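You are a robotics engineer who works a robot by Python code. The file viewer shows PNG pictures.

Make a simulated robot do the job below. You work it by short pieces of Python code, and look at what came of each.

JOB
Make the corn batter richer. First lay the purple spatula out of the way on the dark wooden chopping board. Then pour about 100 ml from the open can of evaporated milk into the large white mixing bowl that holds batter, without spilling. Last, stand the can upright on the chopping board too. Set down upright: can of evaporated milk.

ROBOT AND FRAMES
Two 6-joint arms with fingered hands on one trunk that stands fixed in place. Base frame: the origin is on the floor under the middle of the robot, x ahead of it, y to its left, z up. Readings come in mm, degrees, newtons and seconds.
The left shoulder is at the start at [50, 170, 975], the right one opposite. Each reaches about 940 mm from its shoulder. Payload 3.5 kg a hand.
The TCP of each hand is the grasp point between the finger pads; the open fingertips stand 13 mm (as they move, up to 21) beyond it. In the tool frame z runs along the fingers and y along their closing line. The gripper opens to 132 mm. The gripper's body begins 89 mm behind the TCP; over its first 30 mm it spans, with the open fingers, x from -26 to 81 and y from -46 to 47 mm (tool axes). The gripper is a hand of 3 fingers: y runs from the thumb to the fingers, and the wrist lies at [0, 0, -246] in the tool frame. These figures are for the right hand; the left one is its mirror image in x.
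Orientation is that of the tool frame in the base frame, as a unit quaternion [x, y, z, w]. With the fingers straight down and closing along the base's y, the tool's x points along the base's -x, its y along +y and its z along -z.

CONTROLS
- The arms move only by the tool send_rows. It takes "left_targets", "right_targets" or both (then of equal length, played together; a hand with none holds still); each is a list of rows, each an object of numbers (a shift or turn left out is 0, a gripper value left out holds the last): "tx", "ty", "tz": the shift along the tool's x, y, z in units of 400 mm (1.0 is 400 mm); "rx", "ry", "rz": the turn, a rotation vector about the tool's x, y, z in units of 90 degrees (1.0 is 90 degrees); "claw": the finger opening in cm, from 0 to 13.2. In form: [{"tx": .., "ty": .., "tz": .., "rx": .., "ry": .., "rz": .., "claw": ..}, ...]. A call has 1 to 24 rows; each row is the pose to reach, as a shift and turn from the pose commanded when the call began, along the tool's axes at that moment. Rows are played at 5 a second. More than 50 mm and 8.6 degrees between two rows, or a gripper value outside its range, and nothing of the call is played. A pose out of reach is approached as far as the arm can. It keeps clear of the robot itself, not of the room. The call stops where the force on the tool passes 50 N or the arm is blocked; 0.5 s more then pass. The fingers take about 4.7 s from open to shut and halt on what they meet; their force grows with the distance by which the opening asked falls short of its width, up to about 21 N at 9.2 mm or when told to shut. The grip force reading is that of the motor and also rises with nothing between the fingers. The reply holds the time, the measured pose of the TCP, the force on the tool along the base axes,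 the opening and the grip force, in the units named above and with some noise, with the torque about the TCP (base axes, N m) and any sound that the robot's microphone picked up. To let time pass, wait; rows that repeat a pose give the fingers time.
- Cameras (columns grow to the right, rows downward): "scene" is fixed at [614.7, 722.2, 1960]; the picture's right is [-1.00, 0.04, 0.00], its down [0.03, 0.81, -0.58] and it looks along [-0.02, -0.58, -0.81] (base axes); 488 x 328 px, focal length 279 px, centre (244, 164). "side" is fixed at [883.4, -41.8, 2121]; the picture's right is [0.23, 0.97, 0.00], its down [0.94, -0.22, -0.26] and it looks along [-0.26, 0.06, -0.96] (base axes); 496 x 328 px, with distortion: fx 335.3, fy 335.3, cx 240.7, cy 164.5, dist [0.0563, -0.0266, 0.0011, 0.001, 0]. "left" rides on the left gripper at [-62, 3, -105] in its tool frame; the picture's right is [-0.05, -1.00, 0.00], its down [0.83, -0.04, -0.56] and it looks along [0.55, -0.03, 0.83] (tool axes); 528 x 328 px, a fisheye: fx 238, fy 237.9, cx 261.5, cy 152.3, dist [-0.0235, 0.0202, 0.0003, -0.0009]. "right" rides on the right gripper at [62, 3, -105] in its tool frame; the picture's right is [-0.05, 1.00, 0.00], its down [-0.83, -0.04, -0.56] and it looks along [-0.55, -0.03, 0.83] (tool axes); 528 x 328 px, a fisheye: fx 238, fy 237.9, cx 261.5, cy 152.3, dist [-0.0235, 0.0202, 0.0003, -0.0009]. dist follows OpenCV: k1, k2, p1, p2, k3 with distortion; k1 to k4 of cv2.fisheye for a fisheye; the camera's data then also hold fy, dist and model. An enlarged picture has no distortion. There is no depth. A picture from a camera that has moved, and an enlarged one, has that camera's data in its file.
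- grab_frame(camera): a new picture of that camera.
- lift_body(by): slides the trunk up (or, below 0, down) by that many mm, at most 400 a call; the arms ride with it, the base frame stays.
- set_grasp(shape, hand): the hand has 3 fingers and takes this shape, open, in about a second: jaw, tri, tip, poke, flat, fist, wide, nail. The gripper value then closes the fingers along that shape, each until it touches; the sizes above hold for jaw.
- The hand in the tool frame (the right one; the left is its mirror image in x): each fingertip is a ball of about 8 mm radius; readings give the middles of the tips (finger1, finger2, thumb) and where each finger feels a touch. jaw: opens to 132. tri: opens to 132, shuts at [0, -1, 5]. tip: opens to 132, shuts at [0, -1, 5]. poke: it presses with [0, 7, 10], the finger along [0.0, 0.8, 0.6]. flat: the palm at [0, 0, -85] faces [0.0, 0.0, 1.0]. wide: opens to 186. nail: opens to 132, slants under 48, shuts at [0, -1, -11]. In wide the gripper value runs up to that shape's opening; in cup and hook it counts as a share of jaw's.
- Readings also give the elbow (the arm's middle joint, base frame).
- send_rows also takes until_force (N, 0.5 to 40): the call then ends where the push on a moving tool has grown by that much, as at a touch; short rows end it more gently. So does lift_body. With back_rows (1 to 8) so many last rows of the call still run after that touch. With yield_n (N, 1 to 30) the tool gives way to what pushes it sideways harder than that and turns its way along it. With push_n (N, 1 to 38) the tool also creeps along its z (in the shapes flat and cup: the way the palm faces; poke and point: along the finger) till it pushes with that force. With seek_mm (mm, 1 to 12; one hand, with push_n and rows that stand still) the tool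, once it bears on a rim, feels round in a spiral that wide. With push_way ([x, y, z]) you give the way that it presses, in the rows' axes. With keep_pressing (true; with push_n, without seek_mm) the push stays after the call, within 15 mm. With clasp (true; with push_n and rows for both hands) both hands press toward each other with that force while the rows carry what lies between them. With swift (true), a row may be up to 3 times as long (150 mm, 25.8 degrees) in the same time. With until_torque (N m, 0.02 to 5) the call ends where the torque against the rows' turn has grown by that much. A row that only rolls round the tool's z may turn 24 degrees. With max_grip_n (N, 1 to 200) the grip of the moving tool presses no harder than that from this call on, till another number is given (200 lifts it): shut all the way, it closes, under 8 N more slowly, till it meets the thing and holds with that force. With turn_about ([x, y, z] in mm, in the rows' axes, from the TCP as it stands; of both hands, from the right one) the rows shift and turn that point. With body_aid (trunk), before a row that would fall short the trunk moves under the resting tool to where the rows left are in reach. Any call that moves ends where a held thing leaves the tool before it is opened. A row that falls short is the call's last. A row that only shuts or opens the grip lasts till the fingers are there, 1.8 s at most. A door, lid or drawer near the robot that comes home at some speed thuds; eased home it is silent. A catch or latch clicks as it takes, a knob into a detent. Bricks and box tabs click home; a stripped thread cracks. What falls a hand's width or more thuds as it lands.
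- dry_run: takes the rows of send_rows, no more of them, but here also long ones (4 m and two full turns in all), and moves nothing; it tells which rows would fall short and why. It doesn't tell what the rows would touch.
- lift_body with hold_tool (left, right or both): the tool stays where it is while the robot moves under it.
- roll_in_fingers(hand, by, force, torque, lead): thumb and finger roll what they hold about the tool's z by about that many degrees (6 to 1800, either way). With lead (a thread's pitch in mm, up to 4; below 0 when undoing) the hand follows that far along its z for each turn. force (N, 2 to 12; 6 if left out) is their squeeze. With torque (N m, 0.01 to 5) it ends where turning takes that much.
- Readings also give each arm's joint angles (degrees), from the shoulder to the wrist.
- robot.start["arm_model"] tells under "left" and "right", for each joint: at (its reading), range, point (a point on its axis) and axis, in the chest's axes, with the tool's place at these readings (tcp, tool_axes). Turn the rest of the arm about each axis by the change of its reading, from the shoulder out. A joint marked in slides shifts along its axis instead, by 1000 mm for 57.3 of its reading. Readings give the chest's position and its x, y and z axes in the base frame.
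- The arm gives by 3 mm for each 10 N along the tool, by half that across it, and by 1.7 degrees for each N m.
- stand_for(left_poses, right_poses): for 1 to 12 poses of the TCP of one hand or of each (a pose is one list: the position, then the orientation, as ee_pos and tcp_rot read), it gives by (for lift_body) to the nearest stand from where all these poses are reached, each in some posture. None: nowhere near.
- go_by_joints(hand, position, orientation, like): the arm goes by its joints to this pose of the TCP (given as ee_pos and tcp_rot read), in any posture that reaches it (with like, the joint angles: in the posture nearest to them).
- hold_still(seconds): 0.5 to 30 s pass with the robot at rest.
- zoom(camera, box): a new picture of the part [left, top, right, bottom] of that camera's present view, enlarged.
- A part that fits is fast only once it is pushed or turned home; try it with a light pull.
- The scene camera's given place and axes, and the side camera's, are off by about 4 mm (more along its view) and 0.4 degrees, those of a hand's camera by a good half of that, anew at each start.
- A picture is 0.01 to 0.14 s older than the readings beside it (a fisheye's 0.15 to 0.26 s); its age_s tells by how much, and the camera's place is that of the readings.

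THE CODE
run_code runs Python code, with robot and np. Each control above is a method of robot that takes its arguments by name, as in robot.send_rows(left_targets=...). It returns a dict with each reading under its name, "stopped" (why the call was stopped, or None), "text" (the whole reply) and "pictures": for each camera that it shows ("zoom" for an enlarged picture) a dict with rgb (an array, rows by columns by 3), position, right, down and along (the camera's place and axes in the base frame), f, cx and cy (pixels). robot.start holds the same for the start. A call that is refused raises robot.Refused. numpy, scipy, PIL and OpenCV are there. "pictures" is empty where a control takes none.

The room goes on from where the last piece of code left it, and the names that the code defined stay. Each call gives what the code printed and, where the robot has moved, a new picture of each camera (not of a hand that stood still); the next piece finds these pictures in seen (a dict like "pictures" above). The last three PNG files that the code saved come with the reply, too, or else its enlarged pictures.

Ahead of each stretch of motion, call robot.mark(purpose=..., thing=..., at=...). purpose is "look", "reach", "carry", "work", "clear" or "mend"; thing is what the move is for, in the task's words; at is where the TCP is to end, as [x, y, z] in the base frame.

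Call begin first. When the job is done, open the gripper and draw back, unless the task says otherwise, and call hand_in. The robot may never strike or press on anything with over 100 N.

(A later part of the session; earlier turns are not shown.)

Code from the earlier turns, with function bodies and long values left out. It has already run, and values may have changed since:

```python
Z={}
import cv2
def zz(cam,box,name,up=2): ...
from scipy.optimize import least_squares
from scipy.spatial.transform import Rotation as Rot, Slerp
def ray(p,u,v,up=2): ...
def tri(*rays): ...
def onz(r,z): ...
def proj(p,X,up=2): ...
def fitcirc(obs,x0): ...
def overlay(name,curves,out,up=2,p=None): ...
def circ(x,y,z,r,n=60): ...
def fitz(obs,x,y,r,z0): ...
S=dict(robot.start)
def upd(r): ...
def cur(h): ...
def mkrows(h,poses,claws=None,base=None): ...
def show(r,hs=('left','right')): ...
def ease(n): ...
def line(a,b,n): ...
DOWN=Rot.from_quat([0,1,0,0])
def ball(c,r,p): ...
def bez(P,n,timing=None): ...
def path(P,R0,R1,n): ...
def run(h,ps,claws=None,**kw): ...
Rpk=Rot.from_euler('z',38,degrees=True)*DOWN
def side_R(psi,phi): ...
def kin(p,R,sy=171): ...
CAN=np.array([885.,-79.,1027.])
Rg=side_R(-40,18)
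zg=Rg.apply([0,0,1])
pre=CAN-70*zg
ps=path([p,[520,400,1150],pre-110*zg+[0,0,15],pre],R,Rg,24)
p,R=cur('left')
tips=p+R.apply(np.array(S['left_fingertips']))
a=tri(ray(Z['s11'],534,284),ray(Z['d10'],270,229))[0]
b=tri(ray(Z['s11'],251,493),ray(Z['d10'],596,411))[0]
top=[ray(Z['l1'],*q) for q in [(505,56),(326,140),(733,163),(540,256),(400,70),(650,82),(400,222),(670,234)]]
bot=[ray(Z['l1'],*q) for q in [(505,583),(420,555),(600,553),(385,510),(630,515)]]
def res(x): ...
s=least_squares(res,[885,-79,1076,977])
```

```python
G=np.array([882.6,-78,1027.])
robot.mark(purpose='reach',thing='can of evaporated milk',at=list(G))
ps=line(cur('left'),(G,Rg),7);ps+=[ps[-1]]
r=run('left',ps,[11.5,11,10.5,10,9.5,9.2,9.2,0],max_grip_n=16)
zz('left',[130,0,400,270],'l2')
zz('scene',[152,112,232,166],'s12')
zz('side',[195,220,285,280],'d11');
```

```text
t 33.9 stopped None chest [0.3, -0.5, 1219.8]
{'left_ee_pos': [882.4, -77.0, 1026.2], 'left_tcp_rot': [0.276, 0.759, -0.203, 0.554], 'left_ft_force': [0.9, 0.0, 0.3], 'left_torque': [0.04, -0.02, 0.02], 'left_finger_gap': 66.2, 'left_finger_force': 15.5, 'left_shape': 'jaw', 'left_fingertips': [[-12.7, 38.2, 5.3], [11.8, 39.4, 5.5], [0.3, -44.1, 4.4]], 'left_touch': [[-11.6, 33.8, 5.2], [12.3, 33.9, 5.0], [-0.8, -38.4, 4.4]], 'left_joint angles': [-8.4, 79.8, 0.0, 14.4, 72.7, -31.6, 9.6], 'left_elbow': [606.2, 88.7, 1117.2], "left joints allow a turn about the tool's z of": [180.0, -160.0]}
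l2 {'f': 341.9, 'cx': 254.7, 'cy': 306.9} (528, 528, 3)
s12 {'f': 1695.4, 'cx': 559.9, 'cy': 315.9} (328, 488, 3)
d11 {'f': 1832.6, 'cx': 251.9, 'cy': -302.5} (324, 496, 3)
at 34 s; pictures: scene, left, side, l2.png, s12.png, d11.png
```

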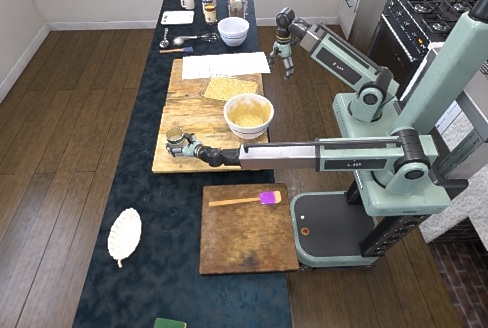

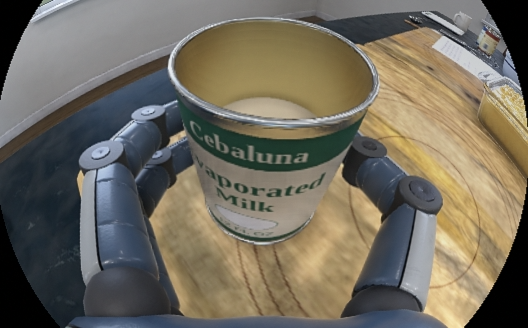

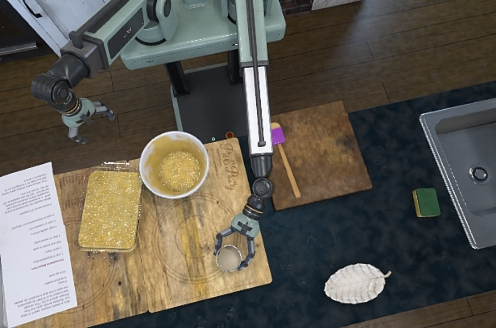

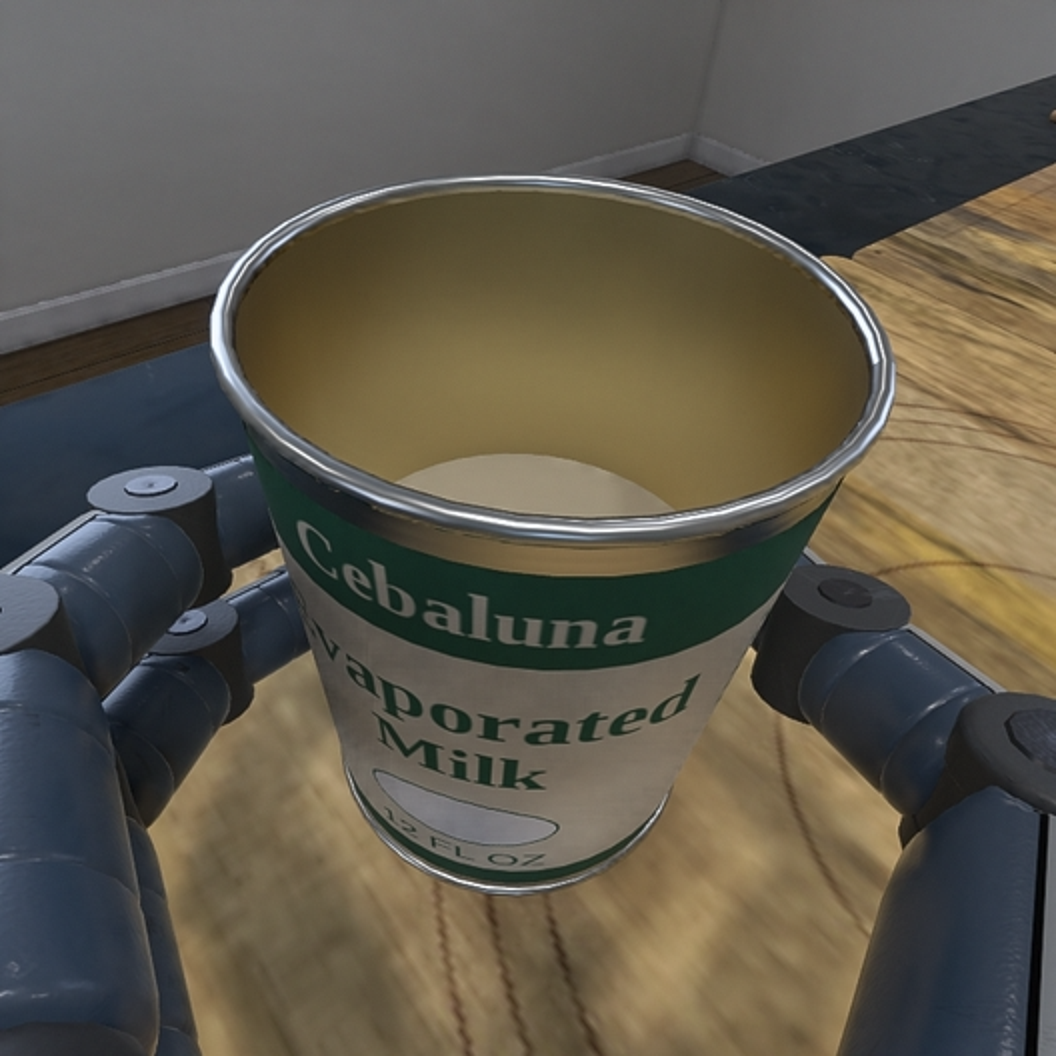

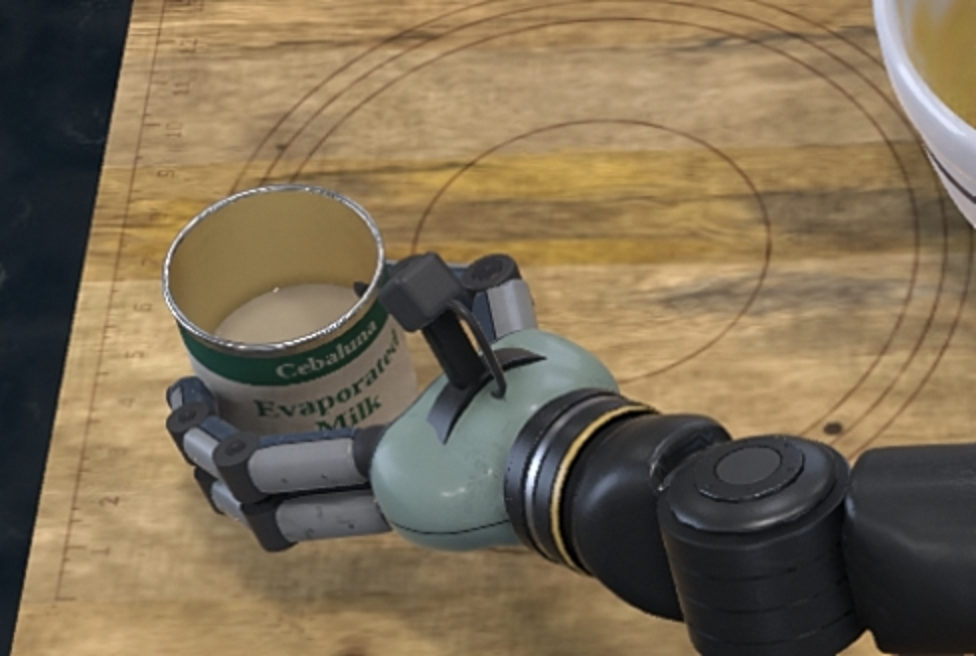

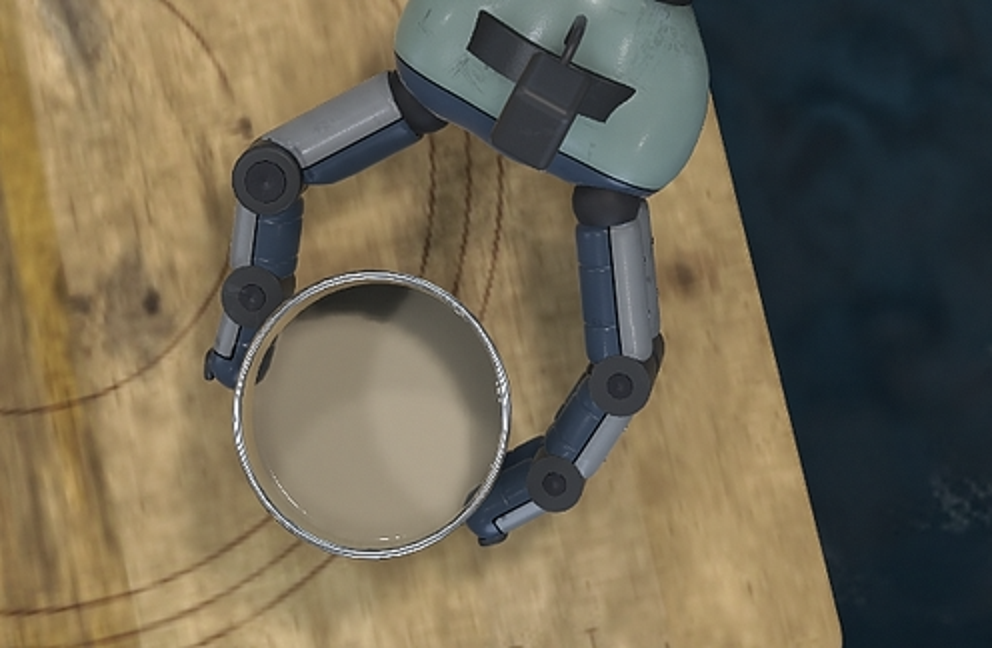

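```python
pg,Rgm=cur('left')
top=[ray(Z['l2'],*q) for q in [(520,176),(210,330),(897,375),(590,544),(330,205),(740,207),(340,487),(790,505)]]
inn=[ray(Z['l2'],*q) for q in [(234,330),(872,375)]]
bot=[ray(Z['l2'],*q) for q in [(510,896),(400,857),(620,863),(349,790),(667,808)]]
milk=[ray(Z['l2'],*q) for q in [(400,481),(450,461),(520,453),(600,467),(670,505)]]
def res(x): return [np.linalg.norm(onz(r,x[2])[:2]-x[:2])-39.2 for r in top]+[np.linalg.norm(onz(r,x[3])[:2]-x[:2])-x[4] for r in bot]
s=least_squares(res,[885,-79,1076,977,38]);print(s.x,s.fun); X=s.x
ri=np.mean([np.linalg.norm(onz(r,X[2])[:2]-X[:2]) for r in inn]);print('inner',ri)
print('milk',fitz(milk,X[0],X[1],36.8,1020))
print('side rim outer',np.linalg.norm(onz(ray(Z['d5'],231,335),1071)-onz(ray(Z['d5'],753,335),1071))/2,np.linalg.norm(onz(ray(Z['d5'],492,64),1071)-onz(ray(Z['d5'],492,606),1071))/2)
print('side rim inner',np.linalg.norm(onz(ray(Z['d5'],249,335),1071)-onz(ray(Z['d5'],735,335),1071))/2,'milk r',np.linalg.norm(onz(ray(Z['d5'],500,88),1020)-onz(ray(Z['d5'],500,578),1020))/2)
def vol(th,r=36.8,h=97.5,head=0):
    x=np.linspace(-r,r,2001);t=np.radians(th)
    return np.trapezoid(2*np.sqrt(r*r-x*x)*np.clip(h+head/np.cos(t)-(r-x)*np.tan(t),0,h),x)/1000
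print('V0',np.pi*36.8**2*(97.5-52)/1000)
for th in [50,52,54,56,60,64,66,67,68,69,70,71,72]: print(th,[round(vol(th,head=hd)) for hd in (0,1,2,3)])
RIM=np.array([880.3,-78.3,1076.5]); c_t=Rgm.inv().apply(RIM-pg)
BOWL=np.array([564.5,-184.5,1097.])
psi_p,beta=-85,-160
dv=np.array([np.cos(np.radians(beta)),np.sin(np.radians(beta)),0]);ev=np.cross([0,0,1],dv)
Rup=Rot.from_euler('z',psi_p+40,degrees=True)*Rgm
lip_t=c_t+Rup.inv().apply(38*dv); e_t=Rup.inv().apply(ev); a_t=Rgm.inv().apply([0,0,1])
def pour_pose(th,lip,psi=psi_p):
    R=Rot.from_euler('z',psi+40,degrees=True)*Rgm*Rot.from_rotvec(e_t*np.radians(th))
    return np.array(lip)-R.apply(lip_t),R
pts=[np.c_[Rgm.inv().apply(circ(RIM[0],RIM[1],z,39,24)-pg),np.zeros(24)] for z in np.linspace(977,1077,11)]
def seg(a,b,r,n=8): return np.c_[np.linspace(a,b,n),np.full(n,r)]
for x,sg in[(0,-1),(12,1),(-12,1)]: pts+=[seg([x,sg*44,5],[x,sg*56,-42],12),seg([x,sg*56,-42],[x,sg*30,-85],13)]
pts+=[seg([0,-20,-110],[0,20,-110],30),seg([0,0,-150],[0,0,-246],42),seg([0,0,-110],[-72,0,-110],16),seg([0,0,-120],[40,0,-120],22)]
PTS=np.vstack(pts)
def clear(p,R):
    X=p+R.apply(PTS[:,:3]);q=np.c_[np.linalg.norm(X[:,:2]-BOWL[:2],axis=1),X[:,2]]
    prof=np.linspace([107,1097],[85,1010],20)
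    return round(float((np.linalg.norm(q[:,None]-prof,axis=2).min(1)-PTS[:,3]-4.5).min()))
for th in [30,40,48,55,62,70,74]:
    print(th,[(z,clear(*pour_pose(th,np.r_[BOWL[:2]-5*dv[:2],z]))) for z in (1110,1120,1135,1150,1165,1180,1200)],kin(*pour_pose(th,np.r_[BOWL[:2],1140])))
zz('right',[200,150,420,320],'r4')
overlay('r4',[(circ(*BOWL,111.2,120),(255,0,0))],'or4')
```

```text
[ 878.7  -80.  1077.9  978.7   38.9] [-1.3 -0.  -1.   0.4 -0.6  2.3  0.4 -0.4 -0.   0.2 -0.3  0.4 -0.3]
inner 36.161608871800624
milk (array([1026.4]), array([-0.1,  0.1,  0.2,  0.1, -0.3]))
side rim outer 38.35616262308638 38.36678200164803
side rim inner 35.71091002839077 milk r 36.375195942961355
V0 193.57840480148354
50 [228, 235, 241, 248]
52 [214, 221, 228, 235]
54 [199, 207, 214, 221]
56 [184, 191, 198, 206]
60 [153, 160, 167, 174]
64 [124, 130, 137, 144]
66 [110, 116, 123, 130]
67 [103, 109, 116, 123]
68 [96, 103, 109, 116]
69 [90, 96, 103, 109]
70 [84, 90, 96, 102]
71 [78, 84, 90, 96]
72 [72, 77, 83, 90]
30 [(1110, -15), (1120, -7), (1135, -3), (1150, -3), (1165, 3), (1180, 15), (1200, 32)] (array([ 558.4,   52.6, 1211.8]), 523, 63)
40 [(1110, -4), (1120, -4), (1135, -3), (1150, -1), (1165, 9), (1180, 21), (1200, 37)] (array([ 545.6,   48. , 1223.8]), 512, 59)
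48 [(1110, -4), (1120, -4), (1135, -3), (1150, 2), (1165, 13), (1180, 25), (1200, 41)] (array([ 534.1,   43.8, 1231.6]), 502, 56)
55 [(1110, -4), (1120, -3), (1135, -3), (1150, 6), (1165, 17), (1180, 28), (1200, 45)] (array([ 523.2,   39.8, 1236.9]), 492, 53)
62 [(1110, -4), (1120, -4), (1135, 0), (1150, 10), (1165, 21), (1180, 34), (1200, 53)] (array([ 511.9,   35.7, 1240.8]), 483, 49)
70 [(1110, -4), (1120, -3), (1135, 4), (1150, 16), (1165, 30), (1180, 44), (1200, 64)] (array([ 498.5,   30.8, 1243.4]), 471, 46)
74 [(1110, -4), (1120, -2), (1135, 7), (1150, 21), (1165, 36), (1180, 51), (1200, 71)] (array([ 491.7,   28.3, 1244. ]), 466, 44)
r4 {'f': 395.4, 'cx': 128.1, 'cy': 54.5} (528, 528, 3)
at 34 s; pictures: r4.png, or4.png
```

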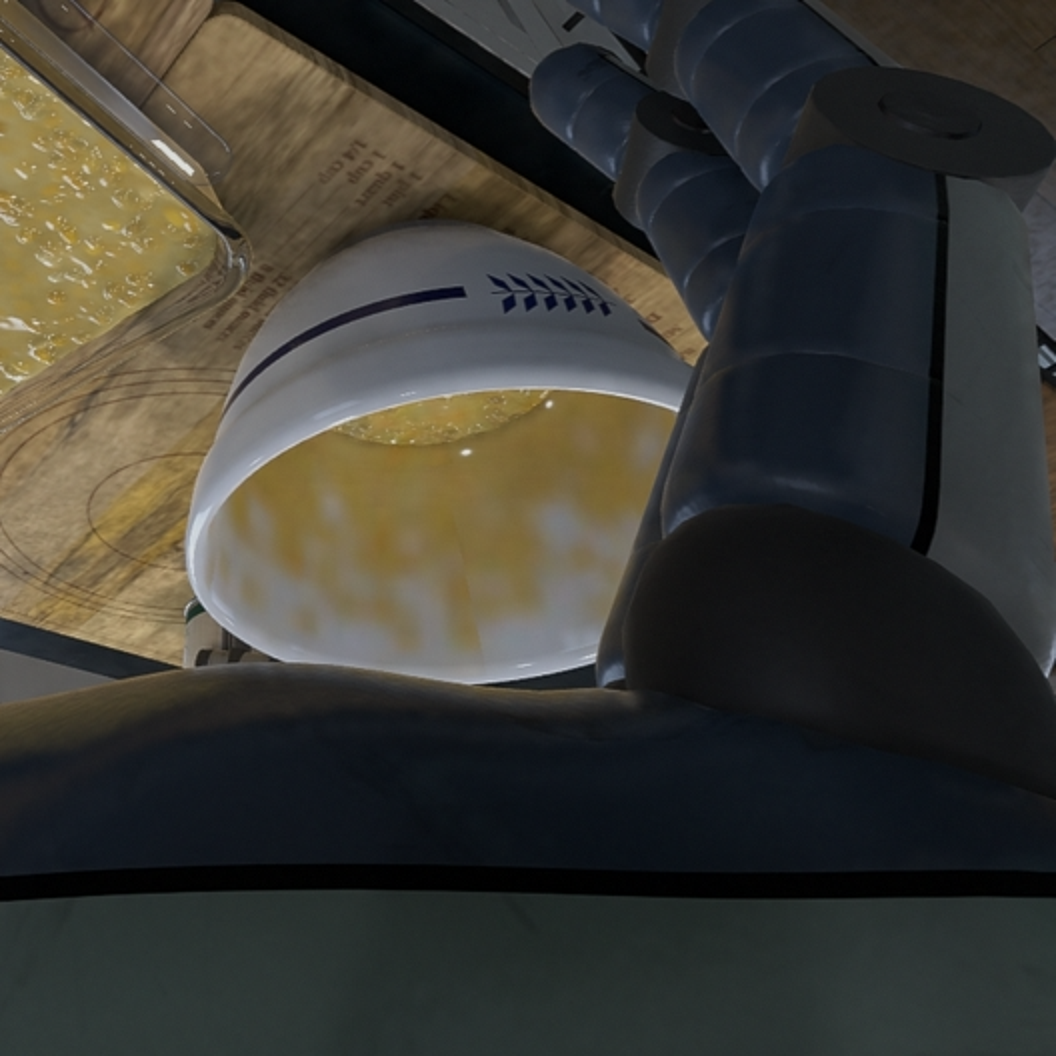

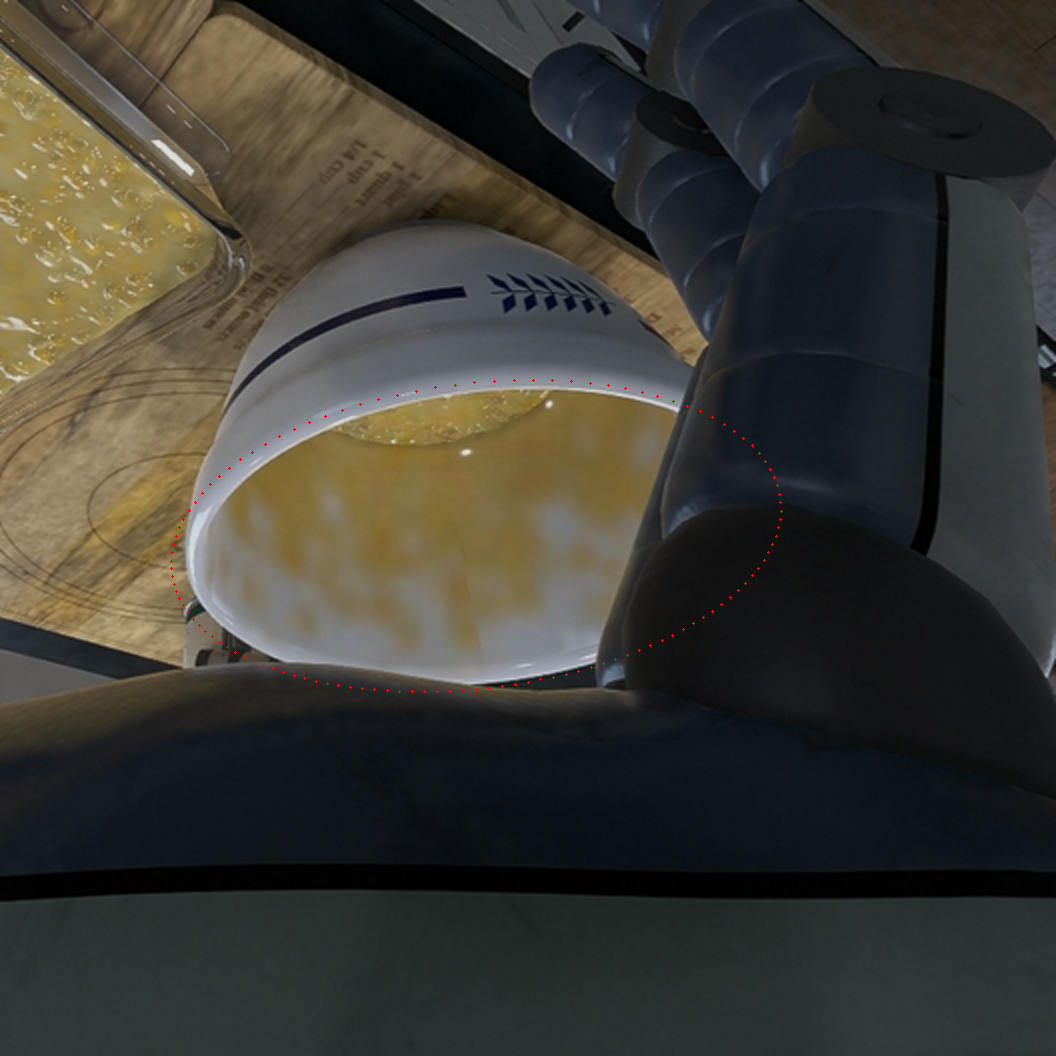

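```python
BOWL=np.array([562.,-183.,1096.5])
LXY=BOWL[:2]+3*dv[:2]+np.array([2,-6])
lip0=pg+Rgm.apply(lip_t)
n=24
lips=bez([lip0,lip0+[0,0,70],[790,-135,1215],[650,-170,1210],np.r_[LXY,1167]],n)
e=ease(n); sm=lambda x:(lambda y:y*y*(3-2*y))(np.clip(x,0,1))
tt=np.arange(1,n+1)/n
ths=45*sm((tt-0.42)/0.58); psis=-40-45*sm((tt-0.12)/0.8)
ps=[pour_pose(t,l,s) for t,l,s in zip(ths,lips,psis)]
cl=[clear(*q) for q in ps]
for q,t,c in zip(ps,ths,cl): print(q[0],round(t),c,kin(*q)[1:])
assert min(cl)>=11
robot.mark(purpose='carry',thing='can of evaporated milk',at=list(ps[-1][0]))
r=run('left',ps)
r=upd(robot.hold_still(seconds=2)); show(r,['left']); W0=r
def tilt():
    p,R=cur('left');a=R.apply(a_t);return round(float(np.degrees(np.arccos(a[2]))),2),p+R.apply(lip_t)
print(tilt())
zz('left',[130,0,400,270],'l3')
zz('scene',[200,72,290,132],'s13')
zz('side',[135,125,225,195],'d12');
```

```text
[ 882.4  -77.  1027.9] 0 134 (672, 32)
[ 882.3  -77.  1032.9] 0 134 (671, 32)
[ 881.8  -77.2 1041.1] 0 134 (669, 32)
[ 880.7  -77.7 1052.3] 0 134 (667, 33)
[ 878.5  -78.9 1066.2] 0 134 (666, 34)
[ 874.   -81.1 1082.1] 0 133 (664, 37)
[ 866.2  -84.5 1098.8] 0 128 (660, 39)
[ 854.2  -89.4 1114.8] 0 119 (655, 42)
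[ 838.2  -95.5 1128.6] 0 107 (647, 46)
[ 819.  -102.7 1139.5] 0 95 (638, 49)
[ 798.1 -110.1 1147.8] 1 82 (628, 52)
[ 776.7 -117.2 1154.3] 2 71 (618, 55)
[ 755.5 -124.  1158.8] 5 54 (607, 57)
[ 735.  -130.6 1161.6] 9 37 (596, 59)
[ 715.6 -136.9 1162.8] 13 21 (585, 61)
[ 697.7 -143.1 1163.1] 17 7 (574, 62)
[ 681.3 -148.9 1162.6] 22 0 (563, 62)
[ 666.6 -154.4 1161.9] 27 2 (552, 63)
[ 653.7 -159.2 1161.1] 32 4 (542, 62)
[ 642.8 -163.3 1160.4] 36 7 (531, 61)
[ 633.9 -166.3 1160. ] 40 11 (522, 60)
[ 627.2 -168.2 1159.8] 42 14 (513, 59)
[ 623.1 -169.1 1159.7] 44 16 (507, 58)
[ 621.7 -169.4 1159.8] 45 16 (505, 58)
Traceback (most recent call last):
  File "code19", line 13, in <module>
    assert min(cl)>=11
           ^^^^^^^^^^^
AssertionError
at 34 s; pictures: none, as the robot has not moved
```

```python
lips=bez([lip0,lip0+[0,0,70],[790,-135,1228],[640,-172,1230],np.r_[LXY,1167]],n)
ps=[pour_pose(t,l,s) for t,l,s in zip(ths,lips,psis)]
cl=[clear(*q) for q in ps]; print(cl)
assert min(cl)>=13
robot.mark(purpose='carry',thing='can of evaporated milk',at=list(ps[-1][0]))
r=run('left',ps)
r=upd(robot.hold_still(seconds=2)); show(r,['left']); W0=r
def tilt():
    p,R=cur('left');a=R.apply(a_t);return round(float(np.degrees(np.arccos(a[2]))),2),p+R.apply(lip_t)
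print(tilt())
zz('left',[130,0,400,270],'l3')
zz('scene',[200,72,290,132],'s13')
zz('side',[135,125,225,195],'d12');
```

```text
[134, 134, 134, 134, 134, 133, 128, 120, 110, 100, 90, 76, 58, 42, 28, 18, 13, 12, 12, 12, 14, 15, 16, 16]
Traceback (most recent call last):
  File "code20", line 5, in <module>
    assert min(cl)>=13
           ^^^^^^^^^^^
AssertionError
at 34 s; pictures: none, as the robot has not moved
```

```python
lips=bez([lip0,lip0+[0,0,70],[790,-135,1232],[636,-172,1238],np.r_[LXY,1167]],n)
ps=[pour_pose(t,l,s) for t,l,s in zip(ths,lips,psis)]
cl=[clear(*q) for q in ps]; print(cl)
assert min(cl)>=13
robot.mark(purpose='carry',thing='can of evaporated milk',at=list(ps[-1][0]))
r=run('left',ps)
r=upd(robot.hold_still(seconds=2)); show(r,['left']); W0=r
def tilt():
    p,R=cur('left');a=R.apply(a_t);return round(float(np.degrees(np.arccos(a[2]))),2),p+R.apply(lip_t)
print(tilt())
zz('left',[130,0,400,270],'l3')
zz('scene',[200,72,290,132],'s13')
zz('side',[135,125,225,195],'d12');
```

```text
[134, 134, 134, 134, 134, 133, 128, 120, 111, 101, 92, 77, 60, 44, 32, 23, 18, 16, 15, 14, 15, 16, 16, 16]
t 39.0 stopped None chest [0.1, -0.6, 1219.8]
{'left_ee_pos': [621.4, -169.7, 1160.9], 'left_tcp_rot': [0.704, 0.446, -0.094, 0.544], 'left_ft_force': [-0.9, -0.1, -2.3], 'left_torque': [0.0, 0.03, -0.01], 'left_finger_gap': 66.1, 'left_finger_force': 15.6, 'left_shape': 'jaw', 'left_fingertips': [[-12.7, 38.2, 5.3], [11.8, 38.7, 5.1], [0.1, -45.1, 3.6]], 'left_touch': [[-11.1, 33.0, 5.2], [11.8, 34.5, 3.8], [0.3, -38.8, 4.1]], 'left_joint angles': [-15.0, 94.1, 0.0, 4.7, 59.6, -58.0, -26.9], 'left_elbow': [437.3, 65.5, 1249.4], "left joints allow a turn about the tool's z of": [140.0, -200.0]}
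t 41.0 stopped None chest [0.2, -0.6, 1219.8]
{'left_ee_pos': [621.5, -169.7, 1160.8], 'left_tcp_rot': [0.704, 0.446, -0.094, 0.545], 'left_ft_force': [0.8, 0.9, -2.2], 'left_mean force': [0.1, 0.09, -2.43], 'left_torque': [-0.02, 0.02, 0.01], 'left_finger_gap': 66.1, 'left_finger_force': 16.6, 'left_shape': 'jaw', 'left_fingertips': [[-12.7, 38.2, 5.3], [11.8, 38.7, 5.1], [0.1, -45.1, 3.6]], 'left_touch': [[-11.3, 32.7, 4.9], [12.8, 33.2, 4.9], [-0.8, -38.9, 3.4]], 'left_joint angles': [-15.0, 94.1, 0.0, 4.7, 59.6, -57.9, -26.9], 'left_elbow': [437.3, 65.5, 1249.4]}
(45.13, array([ 561. , -190.3, 1167.9]))
l3 {'f': 341.9, 'cx': 254.7, 'cy': 306.9} (528, 528, 3)
s13 {'f': 1513.5, 'cx': 238.6, 'cy': 500.2} (328, 488, 3)
d12 {'f': 1554.5, 'cx': 528.2, 'cy': 183.0} (324, 496, 3)
at 41 s; pictures: scene, left, side, l3.png, s13.png, d12.png
```

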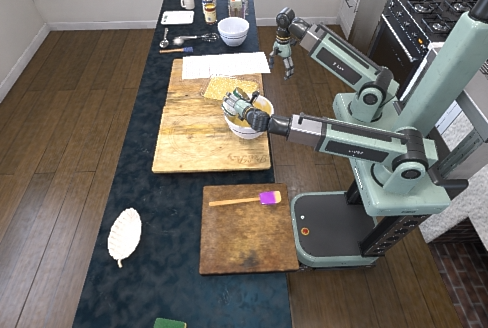

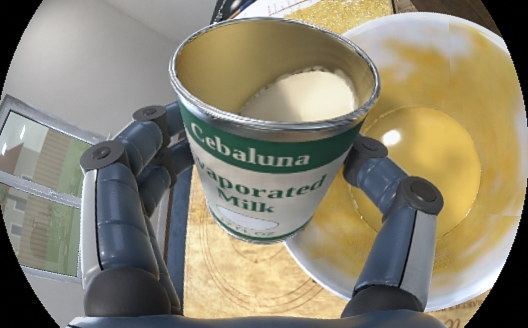

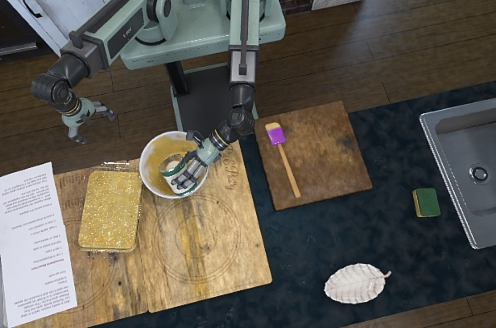

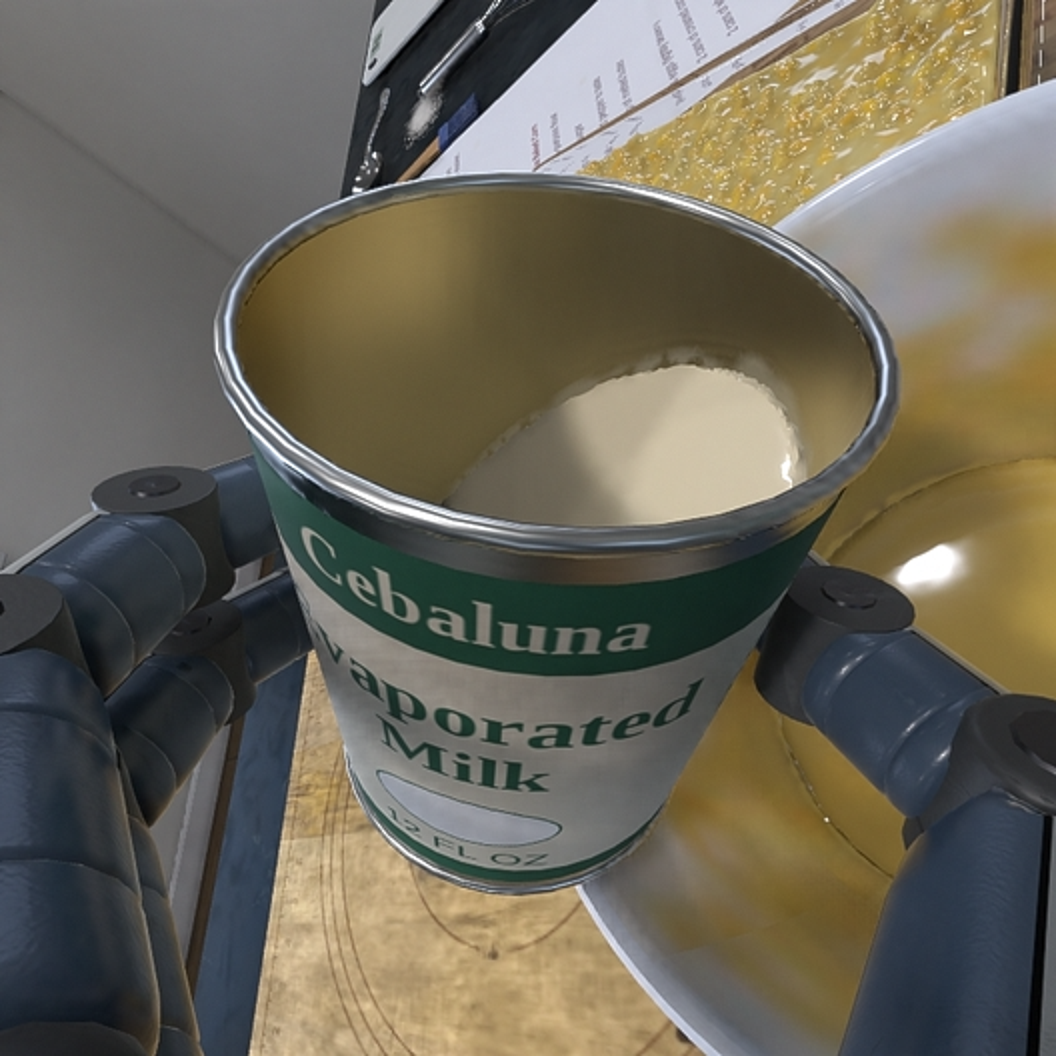

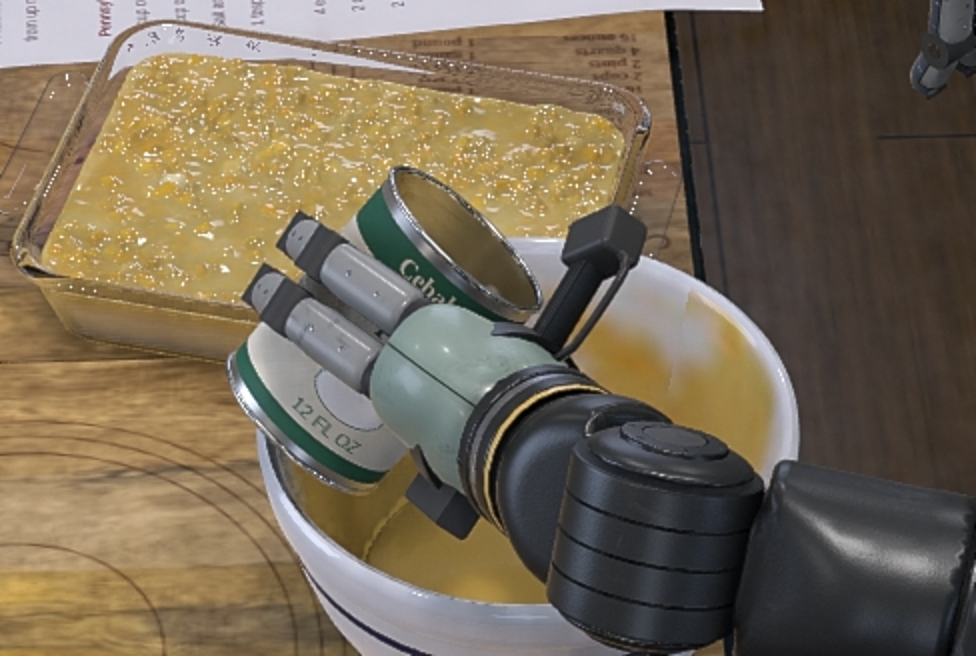

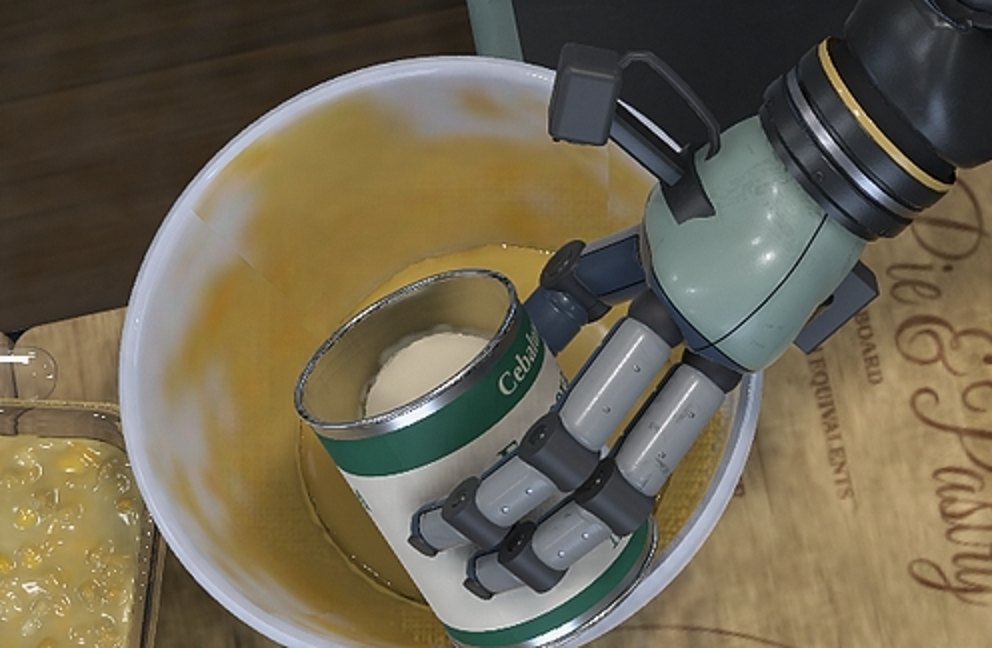

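```python
def tocam(p,v): return np.array([p['right'],p['down'],p['along']])@v
def camM(p):
    M=np.array([p['right'],p['down'],p['along']]).T;U,_,V=np.linalg.svd(M);return U@V
cx0,cy0,zt0,zb0=X[:4]
def hitcyl(r,c,a,rad,far=False):
    o,d=r;oo=o-c;op=oo-(oo@a)*a;dp=d-(d@a)*a
    A=dp@dp;B=2*op@dp;C=op@op-rad*rad;D=B*B-4*A*C
    if D<0: return None
    return o+d*(-B+(1 if far else -1)*np.sqrt(D))/(2*A)
def gray(p): return cv2.createCLAHE(2,(8,8)).apply(cv2.cvtColor(np.array(p['rgb']),cv2.COLOR_RGB2GRAY))
g0=gray(Z['l2']);mask=np.zeros_like(g0);cv2.fillPoly(mask,[np.array([(300,520),(560,590),(730,600),(700,750),(560,870),(400,840),(330,680)])//2],255)
f0=cv2.goodFeaturesToTrack(g0,150,0.03,4,mask=mask)
C0=np.array([cx0,cy0,zt0]);UP=np.array([0,0,1.])
P3=np.array([hitcyl(ray(Z['l2'],u+.5,v+.5,1),C0,UP,37.8)-C0 for u,v in f0[:,0]])
def canpose(p):
    f1,st,_=cv2.calcOpticalFlowPyrLK(g0,gray(p),f0,None,winSize=(15,15));ok=st[:,0]==1
    M=camM(p)@camM(Z['l2']).T;c=p['position']+M@(C0-Z['l2']['position'])
    def res(x): return (proj(p,c+x[:3]+Rot.from_rotvec(x[3:],degrees=True).apply(P3[ok]@M.T),1)-f1[ok,0]-.5).ravel()
    s=least_squares(res,np.zeros(6),loss='soft_l1',f_scale=0.3)
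    a=Rot.from_rotvec(s.x[3:],degrees=True).apply(M@UP)
    print('slip',np.round(s.x,2),'res',np.median(abs(s.fun)).round(2),'tilt',np.degrees(np.arccos(a[2])).round(2))
    return c+s.x[:3],a
def volfrom(p,px,r=36.8):
    c,a=canpose(p);zs=np.array([hitcyl(ray(p,*q),c,a,r,True)[2] for q in px])
    th=np.arccos(a[2]);zl=c[2]-r*np.sin(th)
    print('level under lip',zs-zl,'vol',[round(vol(np.degrees(th),head=z-zl)) for z in zs])
canpose(Z['l2'])
volfrom(Z['l3'],[(452,497),(500,443),(560,404),(620,377),(690,365),(750,382),(785,420),(797,460)])
```

```text
slip [-0.  0. -0.  0.  0.  0.] res 0.0 tilt 0.01
slip [-0.3  0.6 -0.3 -0.3  0.2 -0.4] res 0.16 tilt 44.7
level under lip [-12.  -10.5 -11.3 -11.7 -12.4 -13.4 -14.4 -15.3] vol [188, 197, 192, 190, 186, 180, 174, 168]
at 41 s; pictures: none, as the robot has not moved
```

```python
zl=lambda th: np.interp(th,[45,55,62,70,74],[1167,1157,1152,1147,1145])
ths=np.r_[46,48.5,51.5,54,56,np.linspace(57,68,18)]
ps=[pour_pose(t,np.r_[LXY,zl(t)]) for t in ths]
print([clear(*q) for q in ps])
robot.mark(purpose='work',thing='can of evaporated milk',at=list(ps[-1][0]))
r=run('left',ps)
zz('left',[200,0,480,280],'l4')
r=upd(robot.hold_still(seconds=1)); print(r['t'],r['left_mean force'])
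r=upd(robot.hold_still(seconds=1.5)); show(r,['left'])
print(tilt())
canpose(zz('left',[130,0,400,270],'l5'))
zz('side',[135,125,225,195],'d13');
```

```text
[16, 16, 15, 15, 15, 16, 15, 15, 15, 15, 15, 16, 16, 16, 16, 16, 16, 16, 16, 17, 17, 17, 17]
t 46.2 stopped None chest [0.1, -0.6, 1219.8]
{'left_ee_pos': [619.6, -171.3, 1164.7], 'left_tcp_rot': [0.746, 0.341, 0.071, 0.568], 'left_ft_force': [1.1, -0.3, -1.7], 'left_torque': [-0.01, 0.0, -0.03], 'left_finger_gap': 66.0, 'left_finger_force': 16.3, 'left_shape': 'jaw', 'left_fingertips': [[-12.7, 38.2, 5.3], [11.8, 38.7, 5.1], [0.1, -45.1, 3.6]], 'left_touch': [[-10.9, 32.8, 4.8], [12.2, 33.3, 5.1], [0.5, -38.5, 4.8]], 'left_joint angles': [-17.8, 93.7, 0.0, 2.9, 57.4, -46.3, -46.0], 'left_elbow': [401.2, 56.9, 1244.6], "left joints allow a turn about the tool's z of": [120.0, -210.0]}
l4 {'f': 252.8, 'cx': 89.9, 'cy': 297.4} (528, 528, 3)
47.6 [0.3, 0.31, -1.82]
t 49.2 stopped None chest [0.1, -0.6, 1219.8]
{'left_ee_pos': [619.7, -171.0, 1164.6], 'left_tcp_rot': [0.746, 0.341, 0.071, 0.568], 'left_ft_force': [-1.0, 0.1, -1.2], 'left_mean force': [-0.34, 0.06, -1.75], 'left_torque': [-0.02, 0.01, -0.02], 'left_finger_gap': 66.0, 'left_finger_force': 15.6, 'left_shape': 'jaw', 'left_fingertips': [[-12.7, 38.2, 5.3], [11.8, 38.7, 5.1], [0.1, -45.1, 3.6]], 'left_touch': [[-10.9, 33.4, 5.4], [12.0, 34.2, 4.8], [0.4, -38.8, 3.5]], 'left_joint angles': [-17.8, 93.7, 0.0, 2.9, 57.4, -46.4, -46.1], 'left_elbow': [401.2, 56.9, 1244.6]}
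(68.24, array([ 561.4, -190.7, 1146. ]))
l5 {'f': 341.9, 'cx': 254.7, 'cy': 306.9} (528, 528, 3)
slip [ 2.6 -0.5 -1.5 -0.3 -4.3  0.5] res 7.74 tilt 71.94
d13 {'f': 1554.5, 'cx': 528.2, 'cy': 183.0} (324, 496, 3)
at 50 s; pictures: scene, left, side, l4.png, l5.png, d13.png
```

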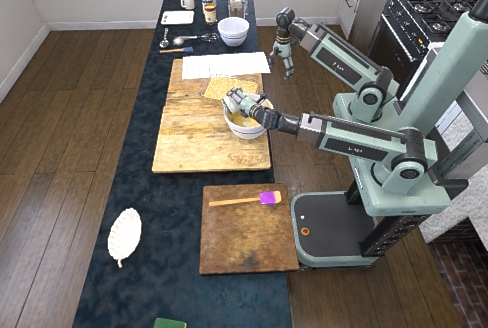

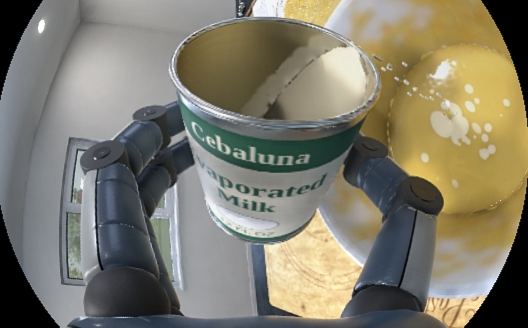

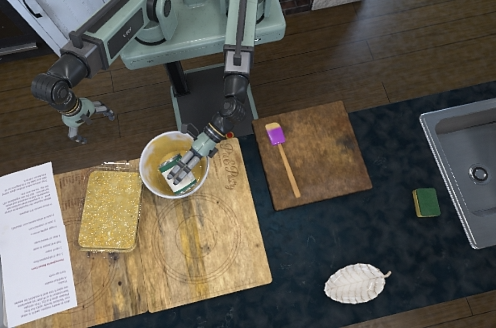

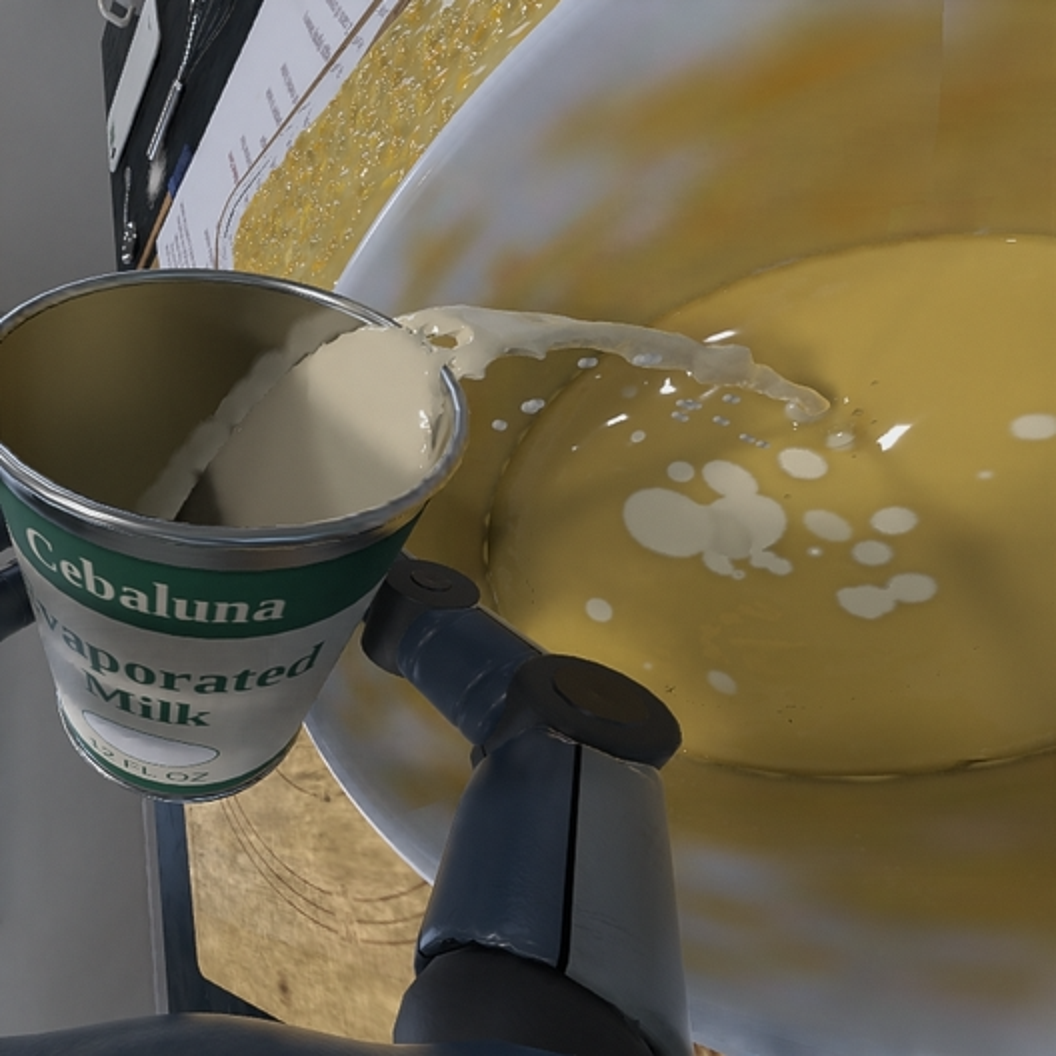

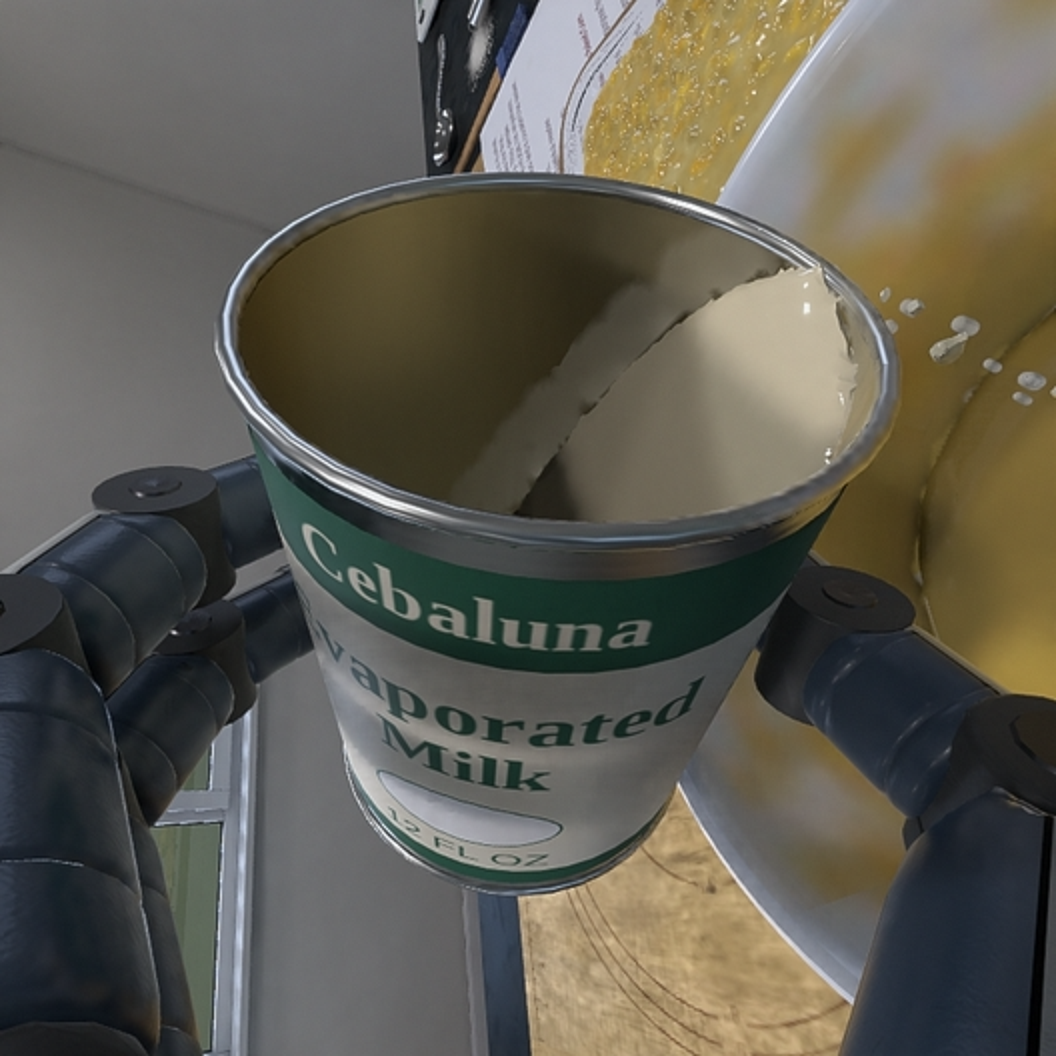

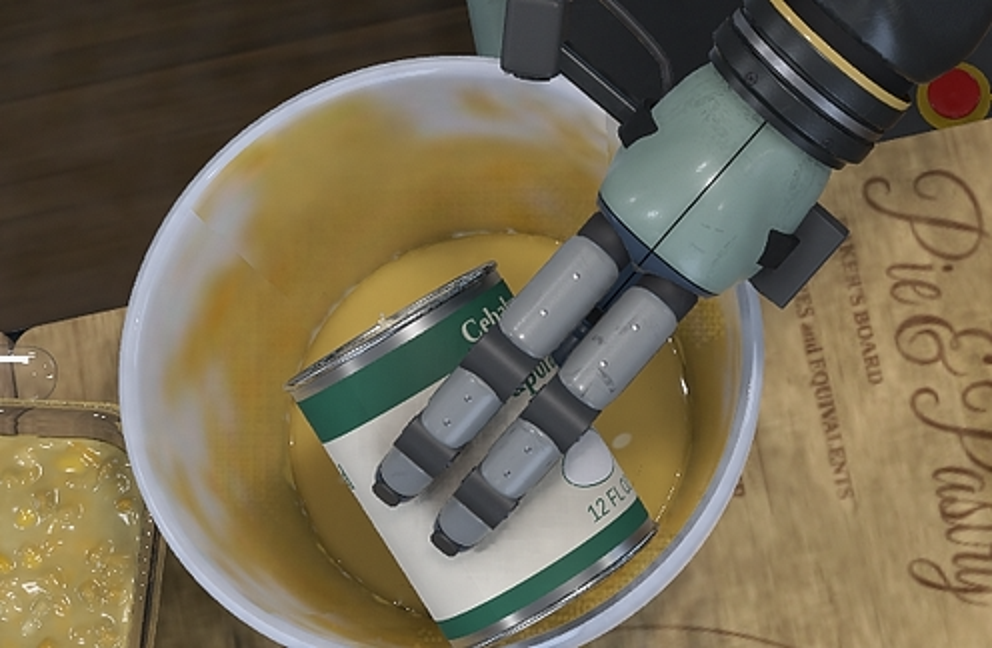

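```python
def gray(p):
    g=np.log(np.array(p['rgb'])[:,:,0].astype(np.float32)+10);h=g-cv2.GaussianBlur(g,(0,0),5)
    h/=np.sqrt(cv2.GaussianBlur(h*h,(0,0),8))+0.03
    return np.clip(128+45*h,0,255).astype(np.uint8)
g0=gray(Z['l2'])
def canpose(p):
    f1,st,_=cv2.calcOpticalFlowPyrLK(g0,gray(p),f0,None,winSize=(17,17),maxLevel=1);ok=st[:,0]==1
    M=camM(p)@camM(Z['l2']).T;c=p['position']+M@(C0-Z['l2']['position'])
    def res(x): return (proj(p,c+x[:3]+Rot.from_rotvec(x[3:],degrees=True).apply(P3[ok]@M.T),1)-f1[ok,0]-.5).ravel()
    s=least_squares(res,np.zeros(6),loss='soft_l1',f_scale=0.3)
    a=Rot.from_rotvec(s.x[3:],degrees=True).apply(M@UP)
    print('slip',np.round(s.x,2),'res',np.median(abs(s.fun)).round(2),'tilt',np.degrees(np.arccos(a[2])).round(2))
    return c+s.x[:3],a
volfrom(Z['l3'],[(452,497),(500,443),(560,404),(620,377),(690,365),(750,382),(785,420),(797,460)])
volfrom(Z['l5'],[(517,512),(560,450),(610,388),(670,330),(730,291),(785,270),(842,330),(840,430)])
r=upd(robot.hold_still(seconds=3)); print(r['t'],r['left_mean force'])
zz('left',[130,0,400,270],'l6');
```

```text
slip [-0.3  0.6 -0.3 -0.4  0.1 -0.4] res 0.04 tilt 44.76
level under lip [-12.1 -10.5 -11.3 -11.7 -12.4 -13.4 -14.3 -15.3] vol [187, 196, 192, 189, 185, 179, 174, 168]
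slip [-0.3  0.4 -0.5 -0.   0.1 -0.2] res 0.03 tilt 67.88
level under lip [ 1.5  1.5  1.4  1.   0.4  0.1 -1.3 -1.7] vol [107, 107, 106, 103, 99, 98, 89, 87]
54.8 [-0.06, -0.19, -1.49]
l6 {'f': 341.9, 'cx': 254.7, 'cy': 306.9} (528, 528, 3)
at 55 s; pictures: scene, side, l6.png
```

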